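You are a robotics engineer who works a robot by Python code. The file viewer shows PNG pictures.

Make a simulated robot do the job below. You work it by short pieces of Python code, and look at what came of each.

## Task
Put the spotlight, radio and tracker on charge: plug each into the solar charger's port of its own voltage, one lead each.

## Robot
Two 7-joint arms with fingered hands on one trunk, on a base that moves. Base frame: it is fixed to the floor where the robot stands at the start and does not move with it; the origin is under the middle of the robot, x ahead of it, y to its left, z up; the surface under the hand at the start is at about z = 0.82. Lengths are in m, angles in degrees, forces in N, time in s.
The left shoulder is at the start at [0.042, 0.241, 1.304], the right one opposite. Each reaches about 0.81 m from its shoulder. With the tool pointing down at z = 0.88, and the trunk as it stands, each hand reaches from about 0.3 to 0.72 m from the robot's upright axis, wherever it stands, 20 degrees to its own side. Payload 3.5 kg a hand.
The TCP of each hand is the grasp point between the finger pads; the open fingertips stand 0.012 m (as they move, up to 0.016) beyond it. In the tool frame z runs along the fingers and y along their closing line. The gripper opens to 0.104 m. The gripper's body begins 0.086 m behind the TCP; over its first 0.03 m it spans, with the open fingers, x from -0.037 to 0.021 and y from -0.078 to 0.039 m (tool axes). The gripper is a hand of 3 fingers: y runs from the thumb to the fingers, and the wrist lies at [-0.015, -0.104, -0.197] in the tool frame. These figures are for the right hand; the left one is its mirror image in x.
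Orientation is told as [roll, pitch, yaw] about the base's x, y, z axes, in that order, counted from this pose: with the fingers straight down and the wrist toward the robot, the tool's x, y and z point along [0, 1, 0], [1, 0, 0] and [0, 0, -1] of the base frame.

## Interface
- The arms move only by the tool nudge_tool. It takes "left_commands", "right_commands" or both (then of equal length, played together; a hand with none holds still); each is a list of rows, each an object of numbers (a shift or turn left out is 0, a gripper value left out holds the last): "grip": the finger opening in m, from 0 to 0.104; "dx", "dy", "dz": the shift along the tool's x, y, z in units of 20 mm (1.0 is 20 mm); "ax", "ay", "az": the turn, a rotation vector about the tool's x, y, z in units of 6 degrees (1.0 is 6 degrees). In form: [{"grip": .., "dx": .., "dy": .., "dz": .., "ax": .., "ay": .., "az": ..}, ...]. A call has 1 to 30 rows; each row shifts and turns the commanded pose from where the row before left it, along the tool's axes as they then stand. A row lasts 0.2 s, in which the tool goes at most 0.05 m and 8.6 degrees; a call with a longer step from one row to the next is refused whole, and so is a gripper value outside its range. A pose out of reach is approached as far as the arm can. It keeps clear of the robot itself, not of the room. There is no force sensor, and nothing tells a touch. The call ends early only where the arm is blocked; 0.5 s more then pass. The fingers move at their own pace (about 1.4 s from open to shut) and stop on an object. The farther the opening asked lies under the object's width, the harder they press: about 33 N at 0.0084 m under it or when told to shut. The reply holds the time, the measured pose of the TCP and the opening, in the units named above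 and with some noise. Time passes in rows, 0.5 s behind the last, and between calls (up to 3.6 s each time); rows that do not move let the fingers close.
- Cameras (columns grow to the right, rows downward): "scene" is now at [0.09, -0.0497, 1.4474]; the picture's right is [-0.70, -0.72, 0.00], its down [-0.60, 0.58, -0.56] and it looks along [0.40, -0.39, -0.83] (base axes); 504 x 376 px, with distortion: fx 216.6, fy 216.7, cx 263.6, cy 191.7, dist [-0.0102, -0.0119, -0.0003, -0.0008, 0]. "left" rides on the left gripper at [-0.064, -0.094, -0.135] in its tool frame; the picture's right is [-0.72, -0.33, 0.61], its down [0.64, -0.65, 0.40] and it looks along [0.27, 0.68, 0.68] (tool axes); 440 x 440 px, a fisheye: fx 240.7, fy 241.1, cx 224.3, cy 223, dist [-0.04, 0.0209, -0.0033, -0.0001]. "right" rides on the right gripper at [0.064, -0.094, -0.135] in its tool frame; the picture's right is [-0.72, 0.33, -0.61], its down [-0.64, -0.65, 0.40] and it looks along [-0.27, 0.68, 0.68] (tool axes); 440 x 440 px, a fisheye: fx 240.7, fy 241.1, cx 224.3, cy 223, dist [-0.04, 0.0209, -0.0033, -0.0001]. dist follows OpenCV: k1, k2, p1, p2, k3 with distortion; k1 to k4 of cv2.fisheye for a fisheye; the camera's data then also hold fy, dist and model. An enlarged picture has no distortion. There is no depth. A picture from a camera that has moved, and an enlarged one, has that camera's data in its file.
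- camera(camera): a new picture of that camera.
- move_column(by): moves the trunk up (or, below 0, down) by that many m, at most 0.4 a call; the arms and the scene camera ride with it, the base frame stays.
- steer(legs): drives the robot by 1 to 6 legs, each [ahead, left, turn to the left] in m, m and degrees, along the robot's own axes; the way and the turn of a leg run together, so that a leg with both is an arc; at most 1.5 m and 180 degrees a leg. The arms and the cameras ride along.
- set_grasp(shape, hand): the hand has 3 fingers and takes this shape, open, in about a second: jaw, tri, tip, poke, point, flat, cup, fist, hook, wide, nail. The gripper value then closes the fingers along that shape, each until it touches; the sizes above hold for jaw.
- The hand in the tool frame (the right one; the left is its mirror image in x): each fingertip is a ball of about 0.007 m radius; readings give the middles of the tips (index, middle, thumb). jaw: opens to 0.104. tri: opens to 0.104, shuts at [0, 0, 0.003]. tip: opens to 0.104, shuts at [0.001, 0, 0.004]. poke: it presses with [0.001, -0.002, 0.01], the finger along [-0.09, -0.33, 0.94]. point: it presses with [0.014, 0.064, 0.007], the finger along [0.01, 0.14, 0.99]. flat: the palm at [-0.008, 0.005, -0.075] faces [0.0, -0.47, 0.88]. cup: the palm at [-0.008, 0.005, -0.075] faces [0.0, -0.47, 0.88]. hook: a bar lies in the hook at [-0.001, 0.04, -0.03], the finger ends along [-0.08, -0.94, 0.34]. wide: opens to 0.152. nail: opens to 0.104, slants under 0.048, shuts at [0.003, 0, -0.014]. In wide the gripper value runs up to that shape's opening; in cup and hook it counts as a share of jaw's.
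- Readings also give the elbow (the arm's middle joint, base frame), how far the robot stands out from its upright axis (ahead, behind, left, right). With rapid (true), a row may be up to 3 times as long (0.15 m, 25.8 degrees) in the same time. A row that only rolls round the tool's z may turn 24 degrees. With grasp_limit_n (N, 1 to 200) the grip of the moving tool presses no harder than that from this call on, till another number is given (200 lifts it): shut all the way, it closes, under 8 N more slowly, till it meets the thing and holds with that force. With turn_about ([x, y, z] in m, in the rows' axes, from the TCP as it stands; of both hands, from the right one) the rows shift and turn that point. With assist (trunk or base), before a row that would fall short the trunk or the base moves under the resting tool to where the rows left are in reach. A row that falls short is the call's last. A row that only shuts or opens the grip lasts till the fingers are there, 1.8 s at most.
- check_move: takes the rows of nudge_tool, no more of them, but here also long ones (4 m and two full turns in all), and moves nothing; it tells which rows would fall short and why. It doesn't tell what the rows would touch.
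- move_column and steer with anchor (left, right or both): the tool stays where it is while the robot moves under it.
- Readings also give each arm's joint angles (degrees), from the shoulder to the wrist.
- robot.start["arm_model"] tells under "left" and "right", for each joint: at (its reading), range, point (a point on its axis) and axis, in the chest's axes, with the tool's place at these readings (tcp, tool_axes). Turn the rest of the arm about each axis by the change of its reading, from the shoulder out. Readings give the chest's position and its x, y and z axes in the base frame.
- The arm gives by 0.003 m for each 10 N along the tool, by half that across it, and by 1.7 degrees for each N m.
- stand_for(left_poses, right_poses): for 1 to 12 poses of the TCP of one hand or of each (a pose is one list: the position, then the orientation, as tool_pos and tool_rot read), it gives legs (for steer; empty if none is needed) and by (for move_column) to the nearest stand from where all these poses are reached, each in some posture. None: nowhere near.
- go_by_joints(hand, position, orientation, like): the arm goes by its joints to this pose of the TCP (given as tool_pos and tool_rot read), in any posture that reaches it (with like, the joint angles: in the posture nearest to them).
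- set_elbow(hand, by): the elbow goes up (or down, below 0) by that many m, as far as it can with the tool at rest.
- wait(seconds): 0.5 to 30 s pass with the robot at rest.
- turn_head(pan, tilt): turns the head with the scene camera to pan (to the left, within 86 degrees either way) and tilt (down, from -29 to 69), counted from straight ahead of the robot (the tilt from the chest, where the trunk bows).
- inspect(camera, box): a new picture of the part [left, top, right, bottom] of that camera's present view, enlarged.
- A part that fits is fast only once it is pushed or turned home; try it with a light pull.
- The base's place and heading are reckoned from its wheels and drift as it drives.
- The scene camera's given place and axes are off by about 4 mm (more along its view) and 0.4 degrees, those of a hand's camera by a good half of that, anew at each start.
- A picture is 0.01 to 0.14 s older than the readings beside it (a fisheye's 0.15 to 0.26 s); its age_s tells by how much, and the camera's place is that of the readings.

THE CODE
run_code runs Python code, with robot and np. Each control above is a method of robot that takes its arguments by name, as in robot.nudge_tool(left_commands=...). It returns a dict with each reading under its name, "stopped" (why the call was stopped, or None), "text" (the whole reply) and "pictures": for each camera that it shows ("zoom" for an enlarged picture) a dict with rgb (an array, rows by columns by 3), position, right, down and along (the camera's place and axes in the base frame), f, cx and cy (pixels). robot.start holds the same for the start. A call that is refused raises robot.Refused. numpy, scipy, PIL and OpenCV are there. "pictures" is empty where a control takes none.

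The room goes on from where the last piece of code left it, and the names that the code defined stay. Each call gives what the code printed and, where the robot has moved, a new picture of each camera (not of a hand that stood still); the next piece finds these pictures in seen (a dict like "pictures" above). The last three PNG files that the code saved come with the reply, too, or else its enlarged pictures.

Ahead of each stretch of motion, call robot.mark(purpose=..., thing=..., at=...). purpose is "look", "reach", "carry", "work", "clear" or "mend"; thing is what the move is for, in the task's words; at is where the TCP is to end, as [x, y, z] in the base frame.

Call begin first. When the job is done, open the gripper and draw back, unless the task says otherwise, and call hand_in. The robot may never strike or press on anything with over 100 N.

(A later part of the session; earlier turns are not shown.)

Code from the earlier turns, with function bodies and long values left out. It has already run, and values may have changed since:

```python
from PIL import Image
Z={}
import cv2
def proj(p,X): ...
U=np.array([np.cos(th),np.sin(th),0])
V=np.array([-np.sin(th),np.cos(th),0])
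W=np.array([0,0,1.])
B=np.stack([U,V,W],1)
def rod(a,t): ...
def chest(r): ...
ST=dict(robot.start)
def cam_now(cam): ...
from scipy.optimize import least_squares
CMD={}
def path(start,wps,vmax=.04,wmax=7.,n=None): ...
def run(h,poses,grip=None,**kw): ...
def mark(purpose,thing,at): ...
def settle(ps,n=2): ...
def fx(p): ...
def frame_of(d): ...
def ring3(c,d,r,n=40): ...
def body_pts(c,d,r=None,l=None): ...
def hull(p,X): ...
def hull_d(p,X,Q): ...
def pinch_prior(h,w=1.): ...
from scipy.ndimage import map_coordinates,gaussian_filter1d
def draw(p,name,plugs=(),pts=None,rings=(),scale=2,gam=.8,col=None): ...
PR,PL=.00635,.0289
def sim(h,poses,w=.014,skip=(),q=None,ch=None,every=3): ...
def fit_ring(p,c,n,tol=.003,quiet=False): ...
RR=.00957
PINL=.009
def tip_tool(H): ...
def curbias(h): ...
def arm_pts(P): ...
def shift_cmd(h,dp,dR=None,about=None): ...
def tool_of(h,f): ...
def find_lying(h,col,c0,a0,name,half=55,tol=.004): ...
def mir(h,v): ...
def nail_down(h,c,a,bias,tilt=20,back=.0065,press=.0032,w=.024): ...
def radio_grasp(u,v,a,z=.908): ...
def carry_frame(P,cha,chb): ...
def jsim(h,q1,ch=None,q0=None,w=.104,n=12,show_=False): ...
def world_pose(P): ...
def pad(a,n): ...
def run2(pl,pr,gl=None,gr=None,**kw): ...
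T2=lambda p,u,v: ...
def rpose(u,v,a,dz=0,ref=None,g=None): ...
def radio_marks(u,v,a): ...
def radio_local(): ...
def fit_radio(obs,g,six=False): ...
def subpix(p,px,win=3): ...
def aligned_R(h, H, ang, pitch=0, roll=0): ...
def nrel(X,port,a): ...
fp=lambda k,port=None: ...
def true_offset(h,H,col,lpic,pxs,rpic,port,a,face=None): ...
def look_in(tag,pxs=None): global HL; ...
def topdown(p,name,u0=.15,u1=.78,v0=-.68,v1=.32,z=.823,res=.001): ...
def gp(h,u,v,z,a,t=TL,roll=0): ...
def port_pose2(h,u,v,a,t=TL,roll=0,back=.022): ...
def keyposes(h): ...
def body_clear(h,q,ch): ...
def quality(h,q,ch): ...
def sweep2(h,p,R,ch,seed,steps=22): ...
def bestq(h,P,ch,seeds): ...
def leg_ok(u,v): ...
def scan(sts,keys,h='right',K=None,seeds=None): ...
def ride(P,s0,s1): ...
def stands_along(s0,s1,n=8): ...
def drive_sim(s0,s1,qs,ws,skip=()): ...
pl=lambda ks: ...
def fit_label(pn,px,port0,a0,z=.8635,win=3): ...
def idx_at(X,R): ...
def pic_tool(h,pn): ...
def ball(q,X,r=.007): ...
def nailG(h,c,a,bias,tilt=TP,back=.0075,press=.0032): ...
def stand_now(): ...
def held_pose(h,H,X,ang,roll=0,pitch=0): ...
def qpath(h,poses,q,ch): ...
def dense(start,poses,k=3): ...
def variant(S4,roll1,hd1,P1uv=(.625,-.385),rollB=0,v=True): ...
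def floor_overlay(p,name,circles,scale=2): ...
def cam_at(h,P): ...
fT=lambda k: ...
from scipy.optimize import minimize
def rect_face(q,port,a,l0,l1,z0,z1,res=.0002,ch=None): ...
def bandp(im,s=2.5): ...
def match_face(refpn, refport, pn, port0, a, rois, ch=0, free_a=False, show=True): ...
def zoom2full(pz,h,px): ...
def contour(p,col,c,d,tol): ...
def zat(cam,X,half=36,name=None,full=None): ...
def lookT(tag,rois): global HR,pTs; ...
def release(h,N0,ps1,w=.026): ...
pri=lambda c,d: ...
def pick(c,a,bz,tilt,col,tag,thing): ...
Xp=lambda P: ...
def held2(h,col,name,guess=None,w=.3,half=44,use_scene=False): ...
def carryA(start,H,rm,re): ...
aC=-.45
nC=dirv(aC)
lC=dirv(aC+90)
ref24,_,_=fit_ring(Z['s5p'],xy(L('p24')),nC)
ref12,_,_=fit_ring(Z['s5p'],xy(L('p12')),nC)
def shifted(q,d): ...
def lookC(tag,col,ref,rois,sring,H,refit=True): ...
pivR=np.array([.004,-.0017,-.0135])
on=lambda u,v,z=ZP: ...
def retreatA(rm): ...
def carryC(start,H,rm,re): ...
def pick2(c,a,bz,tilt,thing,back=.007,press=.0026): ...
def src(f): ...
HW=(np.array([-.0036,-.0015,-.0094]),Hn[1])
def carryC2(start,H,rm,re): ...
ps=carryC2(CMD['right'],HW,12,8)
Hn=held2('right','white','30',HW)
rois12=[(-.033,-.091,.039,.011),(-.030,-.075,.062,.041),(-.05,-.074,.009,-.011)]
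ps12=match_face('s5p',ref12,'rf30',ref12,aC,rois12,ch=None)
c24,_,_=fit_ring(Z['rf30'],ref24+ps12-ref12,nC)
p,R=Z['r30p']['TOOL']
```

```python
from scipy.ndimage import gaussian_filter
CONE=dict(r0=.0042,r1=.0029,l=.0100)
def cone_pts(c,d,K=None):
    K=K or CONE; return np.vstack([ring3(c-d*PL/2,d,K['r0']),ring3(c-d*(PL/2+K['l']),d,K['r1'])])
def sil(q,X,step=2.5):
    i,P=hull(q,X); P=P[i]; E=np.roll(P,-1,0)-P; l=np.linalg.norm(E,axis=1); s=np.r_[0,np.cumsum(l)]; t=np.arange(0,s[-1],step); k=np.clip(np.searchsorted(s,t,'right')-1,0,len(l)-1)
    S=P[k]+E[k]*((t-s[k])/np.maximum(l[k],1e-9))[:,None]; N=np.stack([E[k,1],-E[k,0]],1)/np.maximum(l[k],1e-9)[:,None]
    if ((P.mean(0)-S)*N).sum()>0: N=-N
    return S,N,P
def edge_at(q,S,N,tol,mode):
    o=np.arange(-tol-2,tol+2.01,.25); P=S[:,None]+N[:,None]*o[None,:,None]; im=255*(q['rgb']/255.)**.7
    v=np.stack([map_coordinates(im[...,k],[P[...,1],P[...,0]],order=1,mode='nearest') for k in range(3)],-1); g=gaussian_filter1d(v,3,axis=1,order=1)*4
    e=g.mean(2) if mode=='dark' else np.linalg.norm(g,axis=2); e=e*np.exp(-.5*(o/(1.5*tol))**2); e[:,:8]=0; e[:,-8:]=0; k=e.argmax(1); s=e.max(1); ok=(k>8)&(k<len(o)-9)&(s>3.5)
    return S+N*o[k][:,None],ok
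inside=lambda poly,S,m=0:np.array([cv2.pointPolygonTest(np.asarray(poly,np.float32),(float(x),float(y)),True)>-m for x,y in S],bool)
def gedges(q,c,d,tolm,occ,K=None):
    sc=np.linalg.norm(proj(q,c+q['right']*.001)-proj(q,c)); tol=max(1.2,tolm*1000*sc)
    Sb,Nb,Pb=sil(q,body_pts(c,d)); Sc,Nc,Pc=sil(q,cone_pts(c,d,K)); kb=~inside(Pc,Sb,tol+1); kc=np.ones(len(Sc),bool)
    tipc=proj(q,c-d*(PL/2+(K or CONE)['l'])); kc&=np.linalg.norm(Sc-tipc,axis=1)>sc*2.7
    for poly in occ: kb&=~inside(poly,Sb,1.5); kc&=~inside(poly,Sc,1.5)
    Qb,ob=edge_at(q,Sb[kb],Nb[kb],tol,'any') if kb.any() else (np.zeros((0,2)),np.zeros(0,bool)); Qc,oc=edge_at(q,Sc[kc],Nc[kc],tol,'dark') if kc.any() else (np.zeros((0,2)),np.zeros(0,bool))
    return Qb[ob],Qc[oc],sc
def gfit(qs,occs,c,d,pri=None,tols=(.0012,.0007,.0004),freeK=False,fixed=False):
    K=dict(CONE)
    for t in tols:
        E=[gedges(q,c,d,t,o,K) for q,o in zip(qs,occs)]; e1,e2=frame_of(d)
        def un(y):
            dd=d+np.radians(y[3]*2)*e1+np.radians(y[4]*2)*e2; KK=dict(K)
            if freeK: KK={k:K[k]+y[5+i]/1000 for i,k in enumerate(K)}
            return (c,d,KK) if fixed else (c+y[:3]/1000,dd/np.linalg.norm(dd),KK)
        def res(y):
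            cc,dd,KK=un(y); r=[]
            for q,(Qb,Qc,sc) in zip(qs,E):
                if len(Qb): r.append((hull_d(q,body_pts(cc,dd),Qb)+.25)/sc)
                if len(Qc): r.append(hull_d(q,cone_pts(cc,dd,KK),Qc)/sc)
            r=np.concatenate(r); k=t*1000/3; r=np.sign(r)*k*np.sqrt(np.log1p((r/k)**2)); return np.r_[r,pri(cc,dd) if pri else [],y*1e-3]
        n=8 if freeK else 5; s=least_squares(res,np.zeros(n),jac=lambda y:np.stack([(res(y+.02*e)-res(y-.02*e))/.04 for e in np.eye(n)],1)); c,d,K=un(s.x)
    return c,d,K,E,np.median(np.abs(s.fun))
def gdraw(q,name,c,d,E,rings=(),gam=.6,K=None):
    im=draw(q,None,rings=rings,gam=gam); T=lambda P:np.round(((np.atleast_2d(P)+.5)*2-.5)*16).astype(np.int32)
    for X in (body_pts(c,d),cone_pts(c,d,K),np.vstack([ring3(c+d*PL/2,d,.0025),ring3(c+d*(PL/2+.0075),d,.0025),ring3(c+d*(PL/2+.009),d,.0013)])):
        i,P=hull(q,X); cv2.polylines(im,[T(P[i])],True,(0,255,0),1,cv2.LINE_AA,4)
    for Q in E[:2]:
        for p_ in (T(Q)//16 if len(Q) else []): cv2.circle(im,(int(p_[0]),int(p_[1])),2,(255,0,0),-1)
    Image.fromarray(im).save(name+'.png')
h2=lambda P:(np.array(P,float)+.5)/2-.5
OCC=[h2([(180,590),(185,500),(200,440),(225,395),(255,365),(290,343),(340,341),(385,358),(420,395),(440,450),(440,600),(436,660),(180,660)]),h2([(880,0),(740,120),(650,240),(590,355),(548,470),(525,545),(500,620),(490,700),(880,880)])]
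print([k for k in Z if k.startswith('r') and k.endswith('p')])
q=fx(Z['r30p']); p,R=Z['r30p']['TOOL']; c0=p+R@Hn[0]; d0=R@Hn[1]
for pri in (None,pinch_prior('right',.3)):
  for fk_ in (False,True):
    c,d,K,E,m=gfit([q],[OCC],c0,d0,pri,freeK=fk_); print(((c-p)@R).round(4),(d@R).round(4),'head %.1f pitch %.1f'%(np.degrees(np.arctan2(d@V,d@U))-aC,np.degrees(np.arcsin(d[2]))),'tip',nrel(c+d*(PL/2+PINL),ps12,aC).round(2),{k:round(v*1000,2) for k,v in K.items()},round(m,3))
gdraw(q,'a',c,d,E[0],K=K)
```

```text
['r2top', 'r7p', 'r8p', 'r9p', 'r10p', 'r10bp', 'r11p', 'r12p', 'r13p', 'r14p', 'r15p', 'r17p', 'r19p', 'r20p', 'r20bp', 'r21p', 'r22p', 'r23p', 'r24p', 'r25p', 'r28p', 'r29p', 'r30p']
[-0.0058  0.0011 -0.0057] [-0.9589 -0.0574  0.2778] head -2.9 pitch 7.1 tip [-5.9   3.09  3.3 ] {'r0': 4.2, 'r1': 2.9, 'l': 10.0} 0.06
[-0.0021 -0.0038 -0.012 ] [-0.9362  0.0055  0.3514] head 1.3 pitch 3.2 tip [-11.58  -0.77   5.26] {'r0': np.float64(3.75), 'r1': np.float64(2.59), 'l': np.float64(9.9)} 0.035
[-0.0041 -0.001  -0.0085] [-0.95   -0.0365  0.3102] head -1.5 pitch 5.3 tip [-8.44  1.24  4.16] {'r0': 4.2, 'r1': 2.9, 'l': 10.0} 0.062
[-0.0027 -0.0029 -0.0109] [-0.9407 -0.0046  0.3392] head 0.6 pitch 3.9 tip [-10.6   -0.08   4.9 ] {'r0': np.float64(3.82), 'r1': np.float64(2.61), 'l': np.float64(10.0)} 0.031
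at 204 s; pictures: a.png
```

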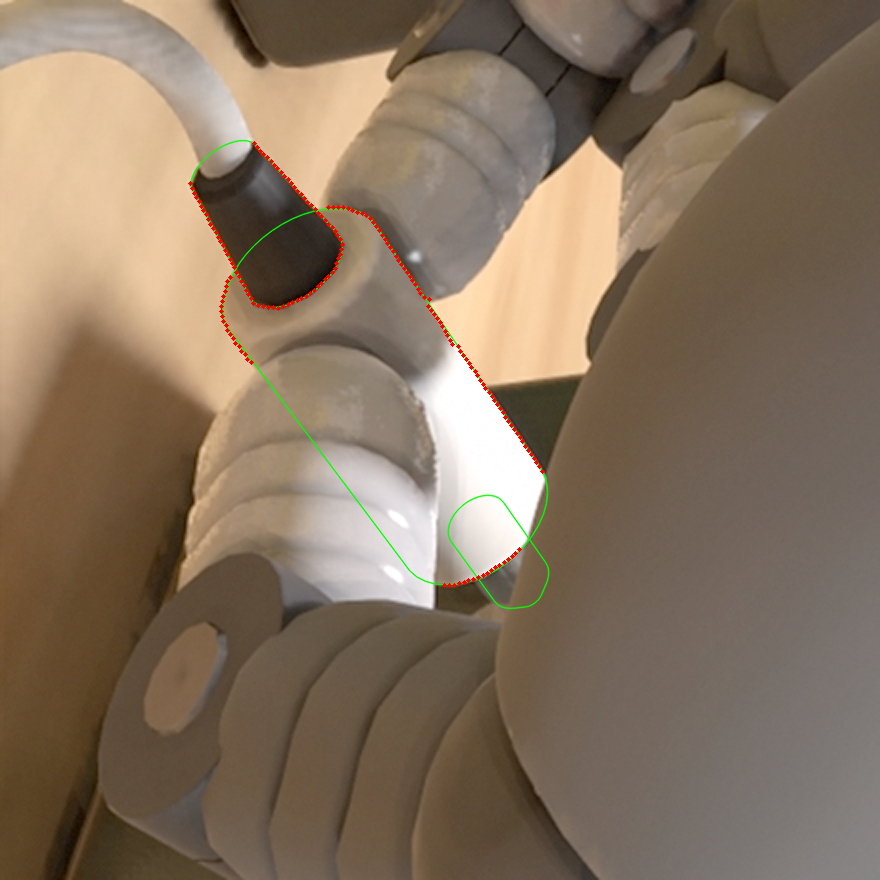

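```python
CONE.update(r0=.0039,r1=.00265,l=.010)
def prior_from(q_tool,T,w):
    p,R=q_tool; m=p+R@((T[0]+T[2])/2); y=R[:,1]
    def pri(c,d):
        o=(m-c)-d*((m-c)@d); z=np.cross(d,y); return np.array([o@y*1000*1.0*w,o@z*1000*.4*w,np.degrees(d@y)*.2*w])
    return pri
def rep(tag,c,d,p,R,port,a,m=0): print(tag,((c-p)@R).round(4),(d@R).round(4),'head %.1f pitch %.1f'%(np.degrees(np.arctan2(d@V,d@U))-a,np.degrees(np.arcsin(d[2]))),'tip',nrel(c+d*(PL/2+PINL),port,a).round(2),round(m,3))
# scene alignment
pss=match_face('s5p',ref12,'s30p',ref12,aC,[(.012,-.014,.068,.047)],ch=None)
qs=shifted(fx(Z['s30p']),pss-ref12); qr=shifted(fx(Z['r30p']),ps12-ref12); p,R=Z['r30p']['TOOL']; p=p-(ps12-ref12)
OS=[h2([(200,0),(200,450),(440,468),(488,456),(550,449),(560,462),(700,480),(900,400),(900,0)]),h2([(548,452),(600,452),(600,480),(553,472)])]
T=np.array(ST['right_fingertips'])
for w in (0,.3,1):
    c,d,K,E,m=gfit([qr,qs],[OCC,OS],p+R@np.array([-.0035,-.002,-.0097]),R@np.array([-.9407,-.0046,.3392]),prior_from((p,R),T,w)); rep(w,c,d,p,R,ref12,aC,m)
    c1,d1,_,_,m=gfit([qr],[OCC],c,d,prior_from((p,R),T,w)); rep('  hand only',c1,d1,p,R,ref12,aC,m)
gdraw(qr,'a',c,d,E[0],rings=[(ref12,nC,RR),(ref12,nC,.0033)]); gdraw(qs,'c',c,d,E[1])
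```

```text
face shift (n,l,z) mm [ 0.37  0.46 -1.27] corr 0.958
0 [-0.0026 -0.003  -0.011 ] [-0.9414 -0.0063  0.3374] head 0.5 pitch 4.0 tip [-10.68  -0.18   4.97] 0.062
  hand only [-0.0027 -0.0029 -0.0109] [-0.9413 -0.006   0.3377] head 0.5 pitch 4.0 tip [-10.64  -0.15   4.95] 0.044
0.3 [-0.0026 -0.0029 -0.0109] [-0.9414 -0.006   0.3373] head 0.5 pitch 4.0 tip [-10.65  -0.14   4.96] 0.061
  hand only [-0.0031 -0.0023 -0.0101] [-0.944  -0.0122  0.3299] head 0.1 pitch 4.4 tip [-9.93  0.37  4.69] 0.044
1 [-0.0035 -0.0018 -0.0095] [-0.9458 -0.0152  0.3244] head -0.1 pitch 4.7 tip [-9.34  0.91  4.43] 0.047
  hand only [-0.0038 -0.0015 -0.009 ] [-0.9475 -0.0196  0.3193] head -0.4 pitch 5.0 tip [-8.94  1.15  4.31] 0.039
at 204 s; pictures: b.png, a.png, c.png
```

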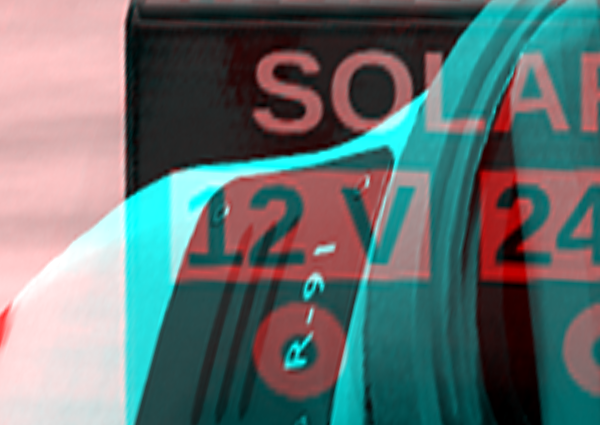

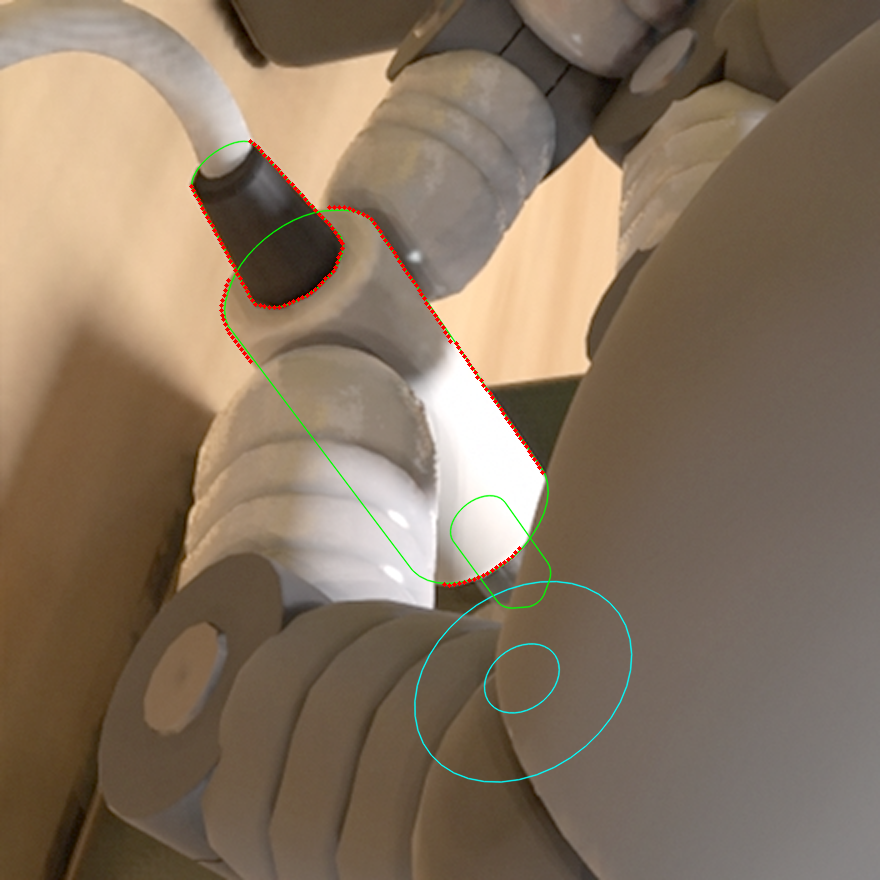

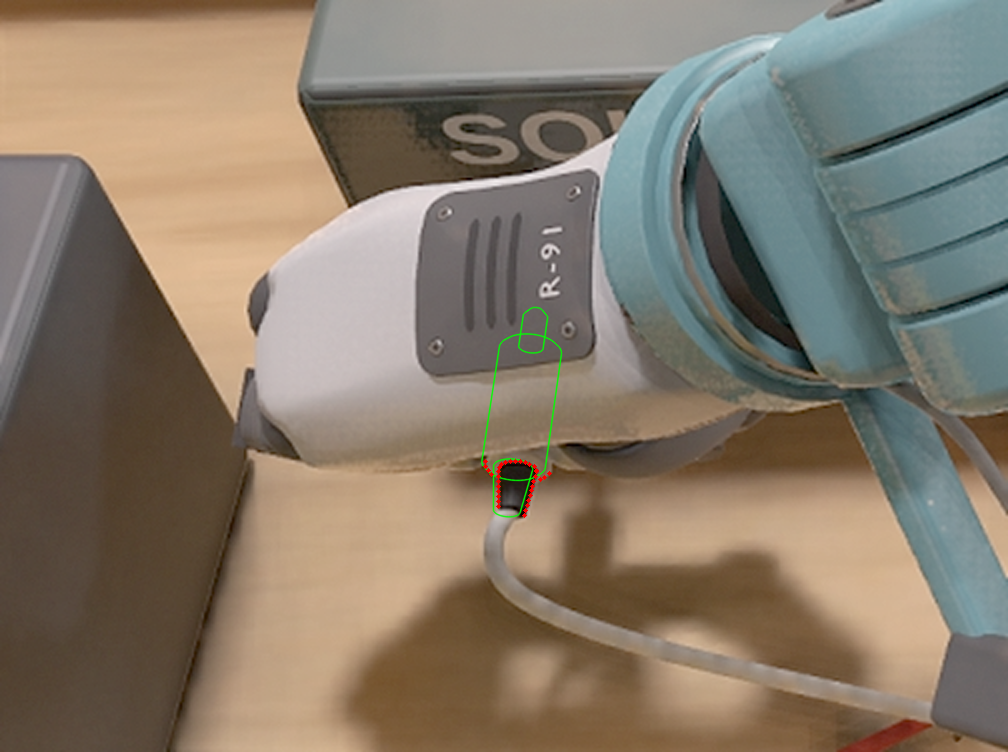

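```python
HW=(np.array([-.0028,-.0027,-.0106]),np.array([-.942,-.008,.335])); HW=(HW[0],HW[1]/np.linalg.norm(HW[1]))
def lookW(tag,H,ref=None,rois=None,sroi=[(.012,-.014,.068,.047)],OSf=None):
    global qr,qs
    ref=ref12 if ref is None else ref; f=cam_now('right'); p,R=tool_of('right',f)
    Z['r'+tag+'p']=zat('right',p+R@np.array([-.006,-.0015,-.009]),44,'r'+tag+'p',f); Z['rf'+tag]=zat('right',ref-V*.03+W*.02,80,'rf'+tag,f); Z['s'+tag+'p']=zat('scene',p+R@H[0]+W*.005,24,'s'+tag+'p')
    ps_=match_face('s5p',ref,'rf'+tag,ref,aC,rois or rois12,ch=None,show=False); qr=shifted(fx(Z['r'+tag+'p']),ps_-ref); print('pic-cmd',((p-CMD['right'][0])@B*1000).round(1)); p=p-(ps_-ref)
    T=np.array(ST['right_fingertips']); print(T.tolist())
    for w in (0,.15):
        c,d,K,E,m=gfit([qr],[OCC],p+R@H[0],R@H[1],prior_from((p,R),T,w)); rep('hand only w%.2f'%w,c,d,p,R,ref,aC,m)
    print('true tcp - cmd',nrel(p,CMD['right'][0],aC).round(2))
    gdraw(qr,'a',c,d,E[0],rings=[(ref,nC,RR),(ref,nC,.0033)])
    try:
        pss=match_face('s5p',ref,'s'+tag+'p',ref,aC,sroi,ch=None,show=False); qs=shifted(fx(Z['s'+tag+'p']),pss-ref); gdraw(qs,'c',c,d,([],[]))
    except Exception as e: print(e)
    return ((c-p)@R,d@R),nrel(c+d*(PL/2+PINL),ref,aC)
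dR=rod(lC,np.radians(4.1))@rod(W,np.radians(-.4)); print(np.degrees(np.arcsin((dR@CMD['right'][1]@HW[1])[2])))
P1=shift_cmd('right',nC*.0072-W*.0046+lC*0.0,dR,tip_tool(HW)); ps=path(CMD['right'],[P1],vmax=.004,wmax=2.5); print(len(ps))
mark('work','white lead plug into the 12 V port',P1[0])
r=run('right',settle(ps,2))
Hn,e=lookW('31',HW)
```

```text
0.012035385362230233
2
right uvz [0.5924 0.0018 0.851 ] rot [-19.7, -7.9, 70.1] w 0.0084 q [ 60.4  37.  -95.2  82.8  18.6 -23.4  32.5] elb [ 0.5242 -0.3723  1.163 ] (0.0656, 'yagi', 15)
  lag uvz mm [-2.3  0.1 -0.7] deg [ 0.03 -0.05 -0.06]
face shift (n,l,z) mm [-0.33  0.16 -0.32] corr 0.935
pic-cmd [-1.8  0.4  1. ]
[[0.0029, 0.0105, -0.0135], [-0.0079, -0.0016, -0.0585], [0.0019, -0.0116, -0.0154]]
hand only w0.00 [-0.0026 -0.0031 -0.0111] [-0.9428 -0.0064  0.3334] head 0.4 pitch 0.0 tip [-2.82 -1.35  0.47] 0.04
hand only w0.15 [-0.0027 -0.0029 -0.0109] [-0.9436 -0.0082  0.3312] head 0.3 pitch 0.1 tip [-2.62 -1.2   0.37] 0.042
true tcp - cmd [-1.46  0.22  1.34]
face shift (n,l,z) mm [ 30.68  14.44 -38.32] corr 0.27
at 205 s; pictures: scene, right, a.png, c.png
```

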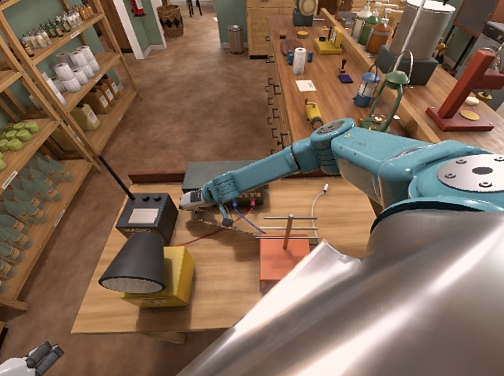

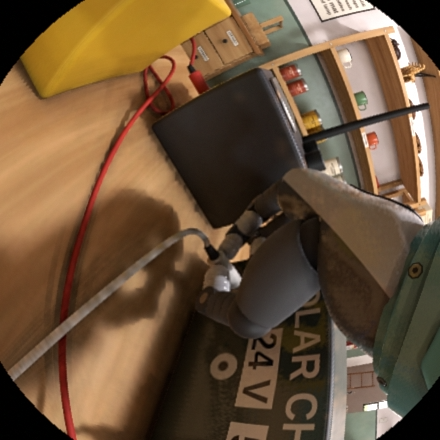

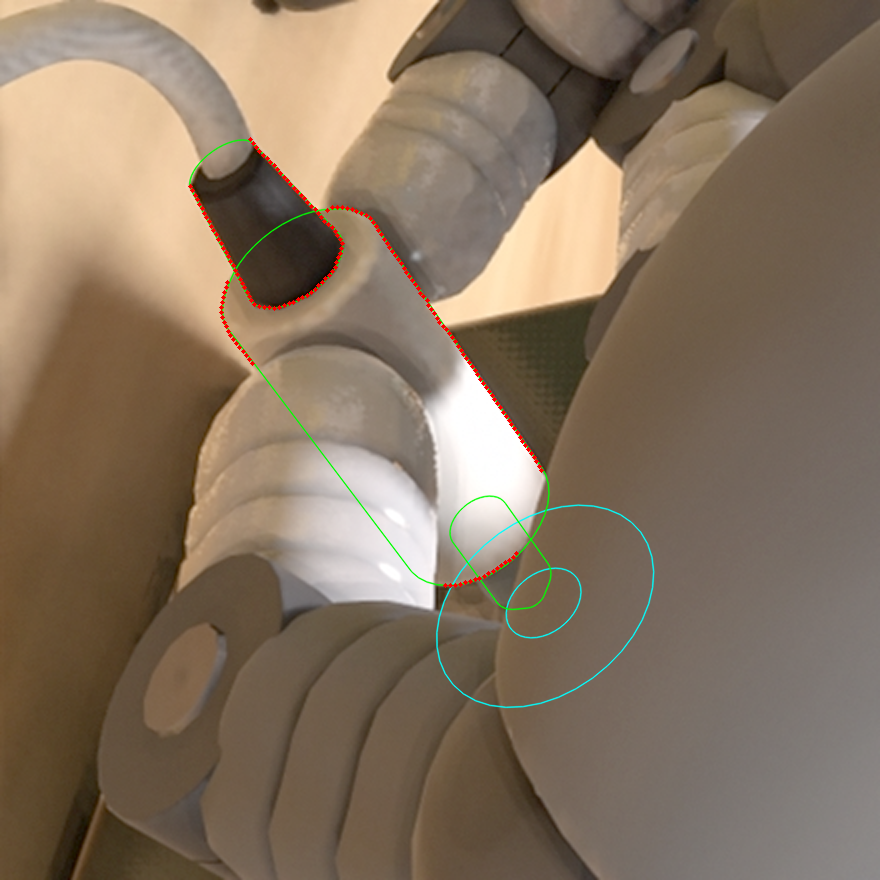

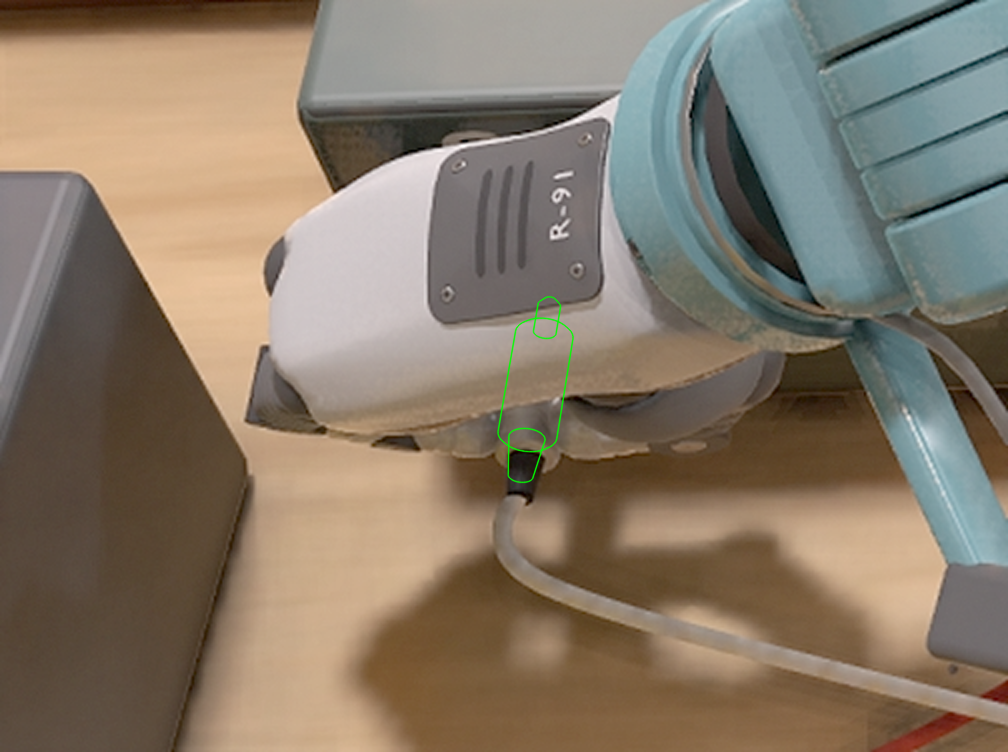

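```python
def align2(qref,q,X,half=.012,res=.0002):
    # shift (square to the view) of the world point X in picture q against picture qref
    v=X-qref['position']; v/=np.linalg.norm(v); e1,e2=frame_of(v); a=np.arange(-half,half,res); G=X+a[:,None,None]*e1+a[None,:,None]*e2
    def samp(qq,dv):
        P=proj(qq,(G+dv).reshape(-1,3)); g=map_coordinates(qq['rgb'].astype(float).mean(2),[P[:,1],P[:,0]],order=1,mode='nearest').reshape(G.shape[:2]); return (gaussian_filter(g,2)-gaussian_filter(g,10))[8:-8,8:-8].ravel()
    T=samp(qref,0*X); cost=lambda y:-np.corrcoef(T,samp(q,(y[0]*e1+y[1]*e2)/1000))[0,1]
    y0=min(([i,j] for i in(-3,-1.5,0,1.5,3) for j in(-3,-1.5,0,1.5,3)),key=cost); s=minimize(cost,y0,method='Nelder-Mead',options=dict(initial_simplex=np.vstack([y0,y0+np.eye(2)*.7]),xatol=.02,fatol=1e-5))
    dv=(s.x[0]*e1+s.x[1]*e2)/1000; print('align',(dv@B*1000).round(2),'corr',round(-s.fun,3)); return dv
XC=ref12+lC*.0345+W*.0665
q5=fx(Z['s5p']); align2(q5,fx(Z['s30p']),XC); dv=align2(q5,fx(Z['s31p']),XC); qs=shifted(fx(Z['s31p']),dv)
p,R=Z['r31p']['TOOL']; p=p-(fx(Z['r31p'])['position']-qr['position'])
OS=[h2([(200,0),(200,440),(490,452),(500,440),(556,440),(565,462),(700,480),(900,400),(900,0)])]
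for w in (0,.15):
    c,d,K,E,m=gfit([qr,qs],[OCC,OS],p+R@Hn[0],R@Hn[1],prior_from((p,R),T,w)); rep(w,c,d,p,R,ref12,aC,m)
gdraw(qs,'c',c,d,E[1])
```

```text
align [-0.4   0.06 -0.3 ] corr 0.995
align [-0.48  0.19 -0.32] corr 0.993
0 [-0.0033 -0.0022 -0.01  ] [-0.9469 -0.0168  0.3212] head -0.3 pitch 0.7 tip [-1.85 -0.65  0.02] 0.046
0.15 [-0.0033 -0.0022 -0.01  ] [-0.9468 -0.0165  0.3214] head -0.3 pitch 0.6 tip [-1.85 -0.64  0.02] 0.05
at 205 s; pictures: c.png
```

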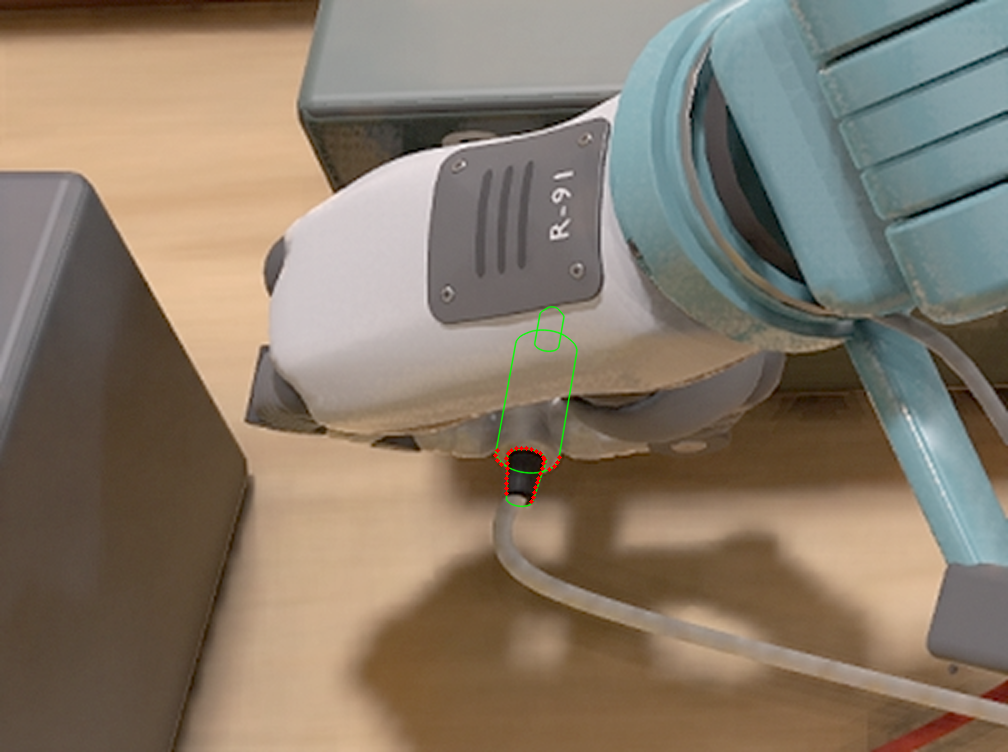

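```python
HW=((c-p)@R,d@R)
P0=CMD['right']; ps=[(P0[0]+lC*.0008+nC*s-W*.0001,P0[1]) for s in (.0005,.003,.0055,.008)]
mark('work','white lead plug into the 12 V port',ps[-1][0])
r=run('right',settle(ps,2))
def lookW2(tag,H,OSf=None):
    global qr,qs
    ref=ref12; f=cam_now('right'); p,R=tool_of('right',f)
    Z['r'+tag+'p']=zat('right',p+R@np.array([-.006,-.0015,-.009]),44,'r'+tag+'p',f); Z['rf'+tag]=zat('right',ref-V*.03+W*.02,80,'rf'+tag,f); Z['s'+tag+'p']=zat('scene',p+R@H[0]+W*.005,24,'s'+tag+'p')
    ps_=match_face('s5p',ref,'rf'+tag,ref,aC,rois12,ch=None,show=False); qr=shifted(fx(Z['r'+tag+'p']),ps_-ref); p=p-(ps_-ref)
    T=np.array(ST['right_fingertips']); print(T.tolist()); print('true tcp - cmd',nrel(p,CMD['right'][0],aC).round(2))
    c,d,K,E,m=gfit([qr],[OCC],p+R@H[0],R@H[1],prior_from((p,R),T,.3)); rep('hand only',c,d,p,R,ref,aC,m)
    gdraw(qr,'a',c,d,E[0],rings=[(ref,nC,RR),(ref,nC,.0033)])
    qs=shifted(fx(Z['s'+tag+'p']),align2(q5,fx(Z['s'+tag+'p']),XC)); gdraw(qs,'c',c,d,([],[]))
    return ((c-p)@R,d@R),nrel(c+d*(PL/2+PINL),ref,aC)
Hn,e=lookW2('32',HW)
```

```text
right uvz [0.5991 0.0031 0.8513] rot [-19.7, -7.9, 70.4] w 0.008 q [ 61.3  36.7 -96.1  81.3  20.  -22.   31.7] elb [ 0.5247 -0.3695  1.1654] (0.067, 'yagi', 15)
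  lag uvz mm [-3.5  0.7 -0.3] deg [ 0.03 -0.05  0.24]
face shift (n,l,z) mm [-0.2  -1.33 -1.26] corr 0.921
[[0.0028, 0.0101, -0.0141], [-0.0079, -0.0016, -0.0585], [0.0025, -0.0117, -0.0151]]
true tcp - cmd [-3.1   1.34  1.84]
hand only [-0.0019 -0.003  -0.011 ] [-0.9418 -0.0382  0.3341] head -1.2 pitch -0.2 tip [ 2.93 -0.01  0.42] 0.039
align [-0.09  0.09 -0.03] corr 0.924
at 207 s; pictures: scene, right, a.png, c.png
```

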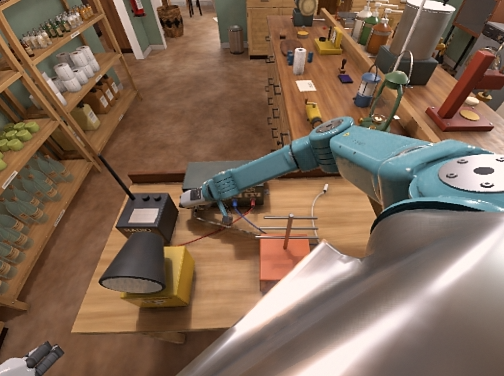

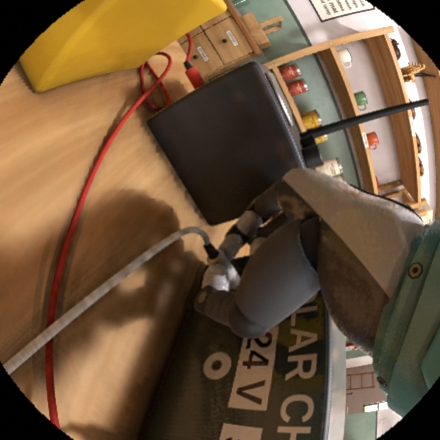

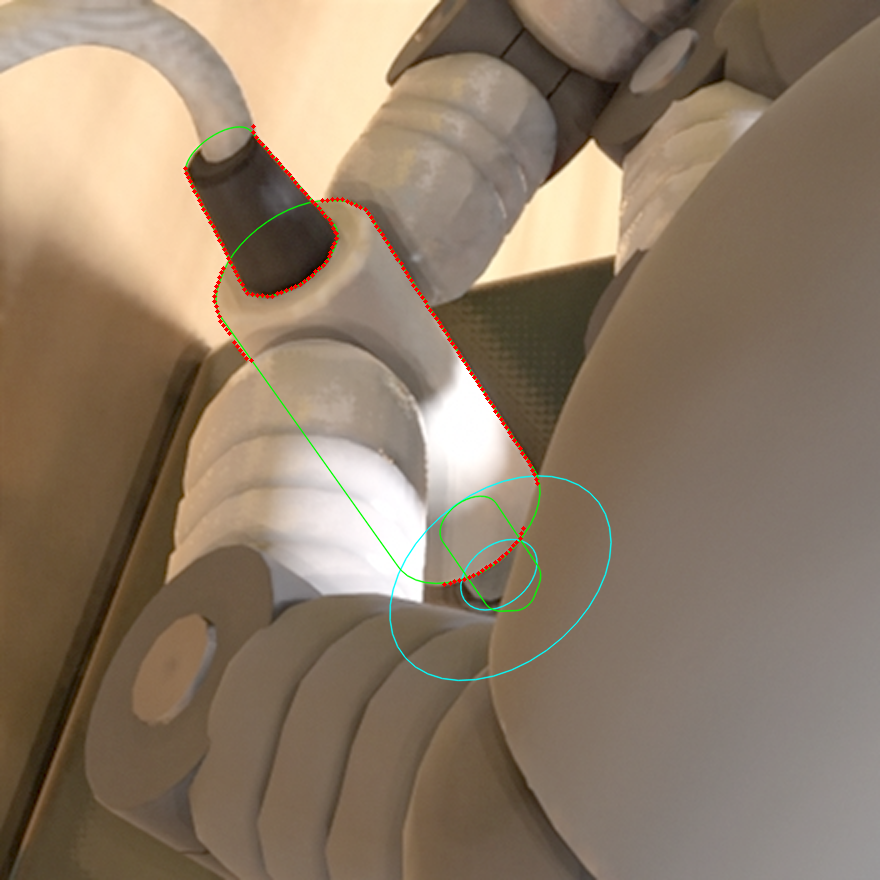

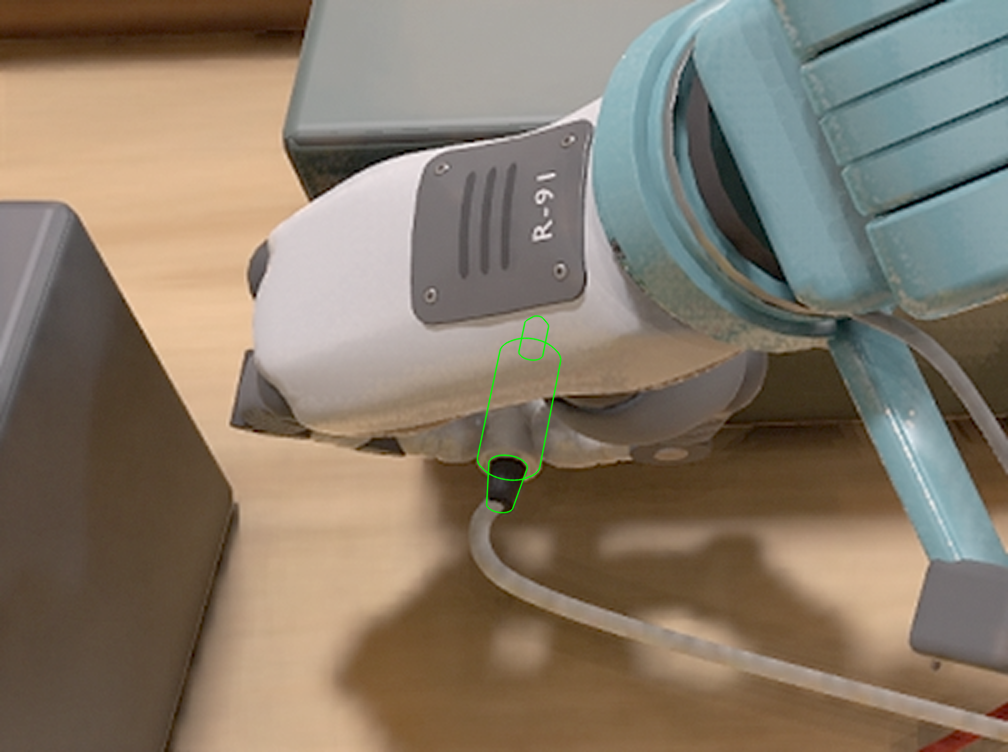

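```python
P0=CMD['right']; print(pivR); ps=[]
for f in (.15,.35,.55,.75,.9,1):
    ps.append(shift_cmd('right',nC*.0135*f+W*.0008*f-lC*.0003*f,rod(lC,-np.radians(7.5*min(1,f*1.3))),pivR))
sim('right',ps,every=0,skip=('table',))
mark('work','white lead plug into the 12 V port',ps[-1][0])
r=run('right',settle(ps,2))
t_=np.radians(27); Hg=(np.array([-.001,-.0028,-.0115]),np.array([-np.cos(t_),-.03,np.sin(t_)]))
Hn,e=lookW2('33',Hg)
```

```text
[ 0.004  -0.0017 -0.0135]
rows 6 worst hand (-0.0053, 'charger', 6, 5) arm (0.0564, 'yagi', 14, 3) err 0.0 margin 52
right uvz [0.6093 0.0027 0.8526] rot [-26.7, -8.0, 71.3] w 0.0079 q [ 56.7  36.4 -90.8  81.8   8.8 -25.8  32.8] elb [ 0.5167 -0.3743  1.152 ] (0.0564, 'yagi', 14)
  lag uvz mm [-8.2  0.7 -0.9] deg [0.29 0.52 0.19]
face shift (n,l,z) mm [ 0.29 -1.1  -0.41] corr 0.87
[[0.0045, 0.0101, -0.0138], [-0.0079, -0.0016, -0.0585], [0.005, -0.0121, -0.0148]]
true tcp - cmd [-7.42  1.78  0.36]
hand only [ 0.0004 -0.0041 -0.0126] [-0.9056 -0.0955  0.4132] head -3.9 pitch 1.3 tip [ 9.48 -2.13  1.45] 0.051
align [-0.17  0.09 -0.1 ] corr 0.976
at 208 s; pictures: scene, right, a.png, c.png
```

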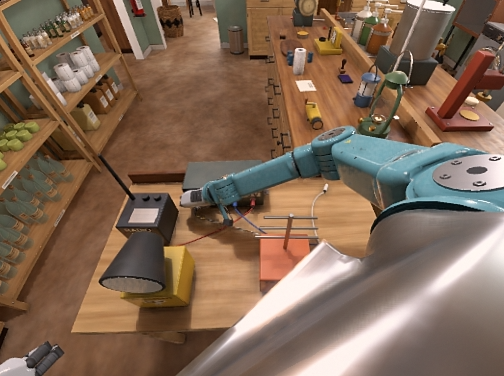

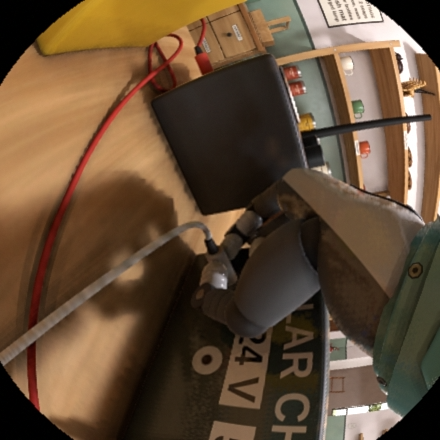

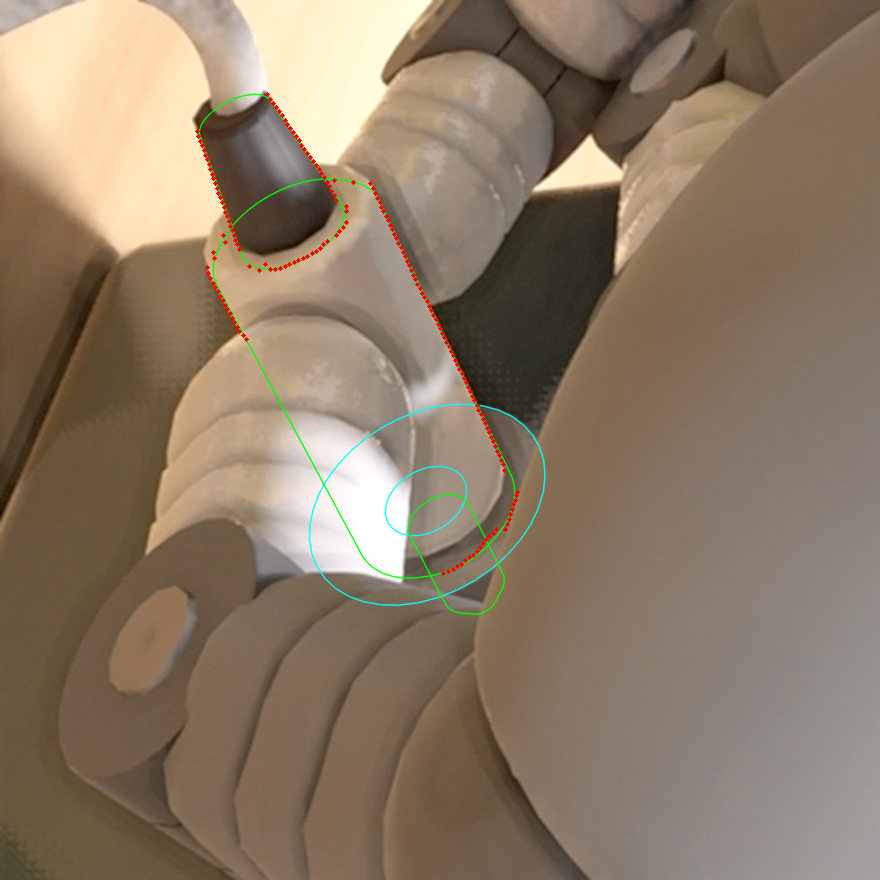

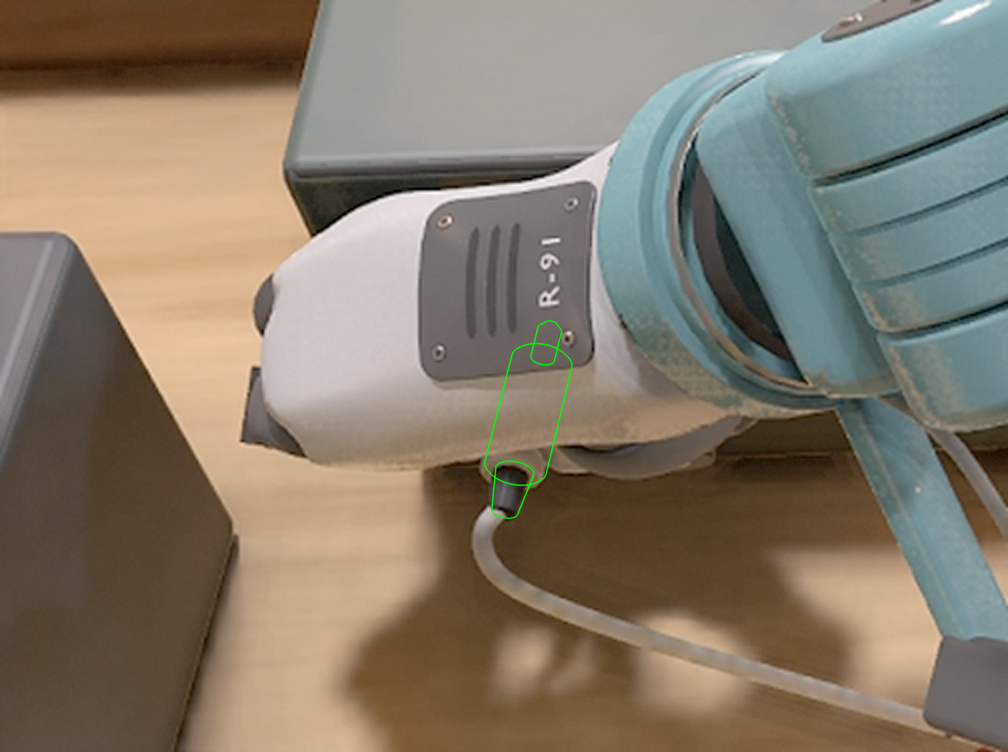

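```python
OCC2=[h2([(145,560),(155,490),(170,410),(205,365),(240,335),(290,314),(340,320),(385,350),(412,400),(418,450),(410,560),(405,640),(145,640)]),h2([(880,0),(740,120),(650,240),(590,320),(548,420),(510,520),(480,620),(470,700),(880,880)])]
p,R=Z['r33p']['TOOL']; p=p-(fx(Z['r33p'])['position']-qr['position'])
for dep in (7,8,9):
    c0=ref12+nC*(dep/1000-PL/2-PINL); c,d,K,E,m=gfit([qr],[OCC2],c0,nC,None,tols=(.001,.0006,.0004)); rep(dep,c,d,p,R,ref12,aC,m)
c0=ref12+nC*(.008-PL/2-PINL)
c,d,K,E,m=gfit([qr],[OCC2],c0,nC,lambda c,d:nrel(c+d*PL/2,ref12,aC)[1:]*1.,tols=(.001,.0006,.0004)); rep('in hole',c,d,p,R,ref12,aC,m)
gdraw(qr,'a',c,d,E[0],rings=[(ref12,nC,RR),(ref12,nC,.0033)]); gdraw(qs,'c',c,d,([],[]))
```

```text
7 [ 0.0017 -0.0036 -0.0129] [-0.8978 -0.0666  0.4354] head -2.0 pitch 0.2 tip [ 8.11 -0.95  0.77] 0.037
8 [ 0.0017 -0.0036 -0.0129] [-0.8978 -0.0667  0.4354] head -2.0 pitch 0.2 tip [ 8.11 -0.95  0.77] 0.036
9 [ 0.0017 -0.0036 -0.0129] [-0.8978 -0.0668  0.4353] head -2.0 pitch 0.2 tip [ 8.12 -0.94  0.76] 0.036
in hole [ 0.0012 -0.0029 -0.012 ] [-0.9004 -0.0744  0.4287] head -2.5 pitch 0.5 tip [ 8.95 -0.33  0.41] 0.044
at 208 s; pictures: a.png, c.png
```

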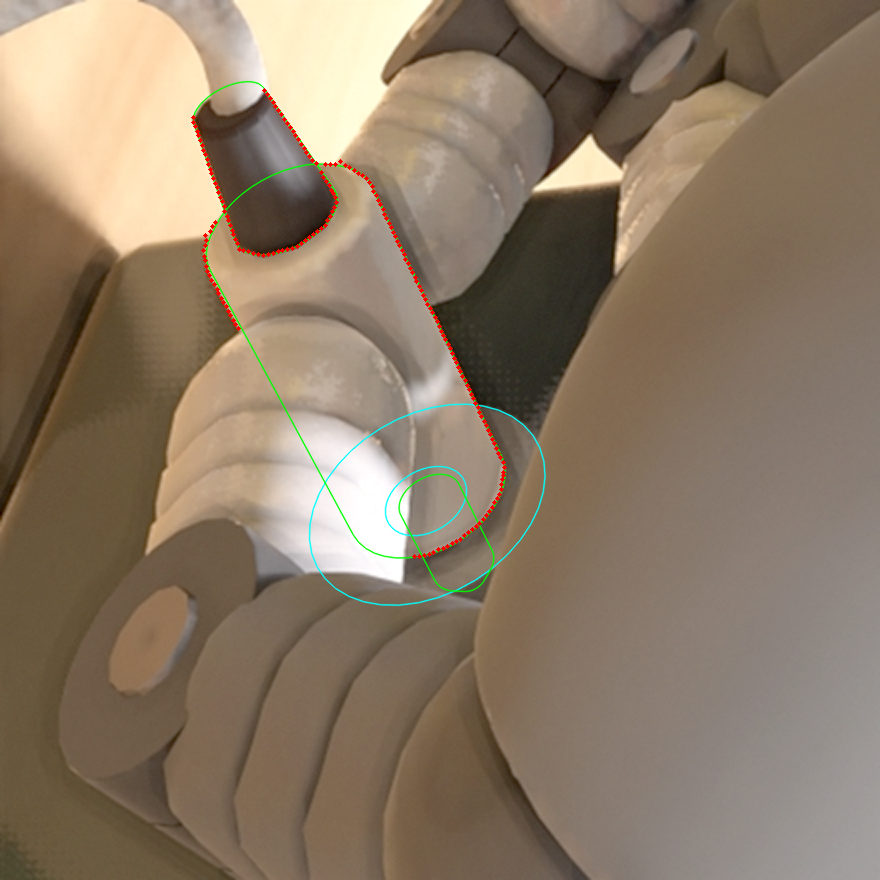

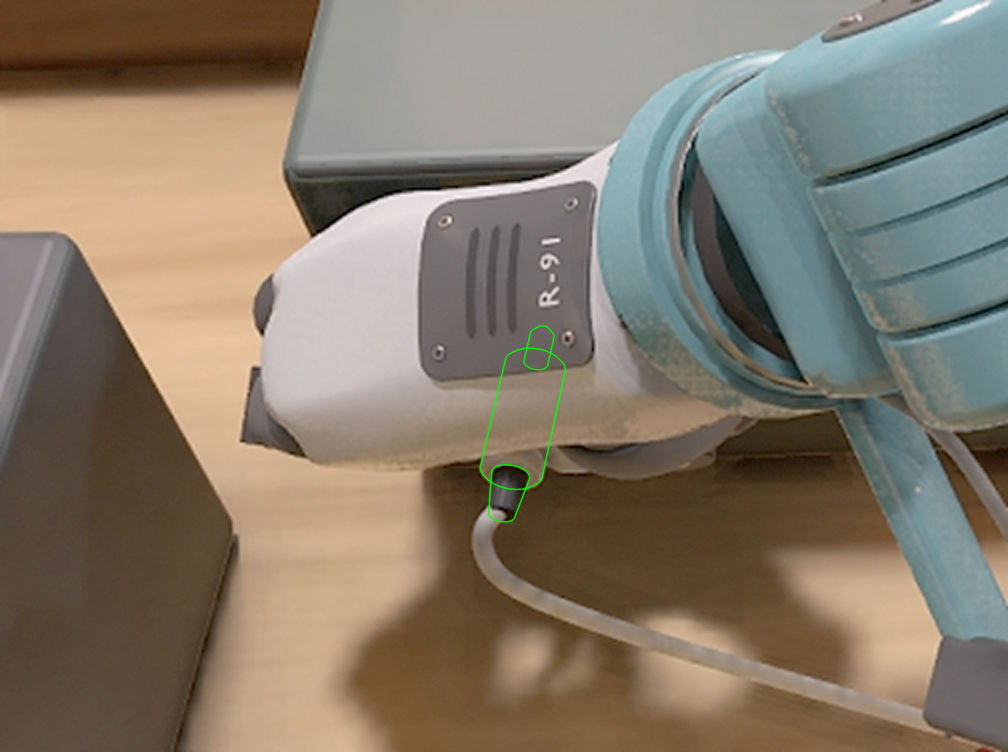

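```python
HW=((c-p)@R,d@R)
P0=CMD['right']; ps=[(P0[0]+nC*.0022*f-lC*.0011*f,P0[1]) for f in (.5,1)]
mark('work','white lead plug into the 12 V port',ps[-1][0])
r=run('right',settle(ps,2))
def lookIn(tag,dep=9):
    global qr,qs
    ref=ref12; f=cam_now('right'); p,R=tool_of('right',f)
    Z['r'+tag+'p']=zat('right',p+R@np.array([-.006,-.0015,-.009]),44,'r'+tag+'p',f); Z['rf'+tag]=zat('right',ref-V*.03+W*.02,80,'rf'+tag,f); Z['s'+tag+'p']=zat('scene',ref-nC*.015+W*.005,24,'s'+tag+'p')
    ps_=match_face('s5p',ref,'rf'+tag,ref,aC,rois12,ch=None,show=False); qr=shifted(fx(Z['r'+tag+'p']),ps_-ref); p=p-(ps_-ref)
    T=np.array(ST['right_fingertips']); print(T.tolist()); print('true tcp - cmd',nrel(p,CMD['right'][0],aC).round(2))
    c0=ref+nC*(dep/1000-PL/2-PINL)
    c,d,K,E,m=gfit([qr],[OCC2],c0,nC,None); rep('free',c,d,p,R,ref,aC,m)
    c,d,K,E,m=gfit([qr],[OCC2],c0,nC,lambda c,d:nrel(c+d*PL/2,ref,aC)[1:]*1.); rep('in hole',c,d,p,R,ref,aC,m)
    gdraw(qr,'a',c,d,E[0],rings=[(ref,nC,RR)]); draw(qr,'b',gam=.6)
    qs=shifted(fx(Z['s'+tag+'p']),align2(q5,fx(Z['s'+tag+'p']),XC)); gdraw(qs,'c',c,d,([],[]))
lookIn('34')
```

```text
right uvz [0.6128 0.0004 0.8531] rot [-26.7, -8.1, 71.3] w 0.0081 q [ 56.9  36.6 -90.9  81.6   9.1 -25.4  32.7] elb [ 0.5168 -0.3754  1.153 ] (0.0573, 'yagi', 14)
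  lag uvz mm [-6.9 -0.5 -0.4] deg [0.39 0.52 0.19]
face shift (n,l,z) mm [-0.6  -1.38 -0.06] corr 0.82
[[0.0075, 0.0104, -0.0149], [-0.0079, -0.0016, -0.0585], [0.005, -0.0121, -0.0148]]
true tcp - cmd [-6.57  1.34  1.09]
free [ 0.0045 -0.0037 -0.0139] [-0.894   0.0057  0.448 ] head 2.0 pitch -0.0 tip [ 8.22 -0.96  1.02] 0.037
in hole [ 0.0037 -0.0025 -0.0123] [-0.8993 -0.0038  0.4373] head 1.4 pitch 0.6 tip [9.63 0.17 0.42] 0.049
align [-0.2   0.32 -0.02] corr 0.846
at 209 s; pictures: scene, a.png, b.png, c.png
```

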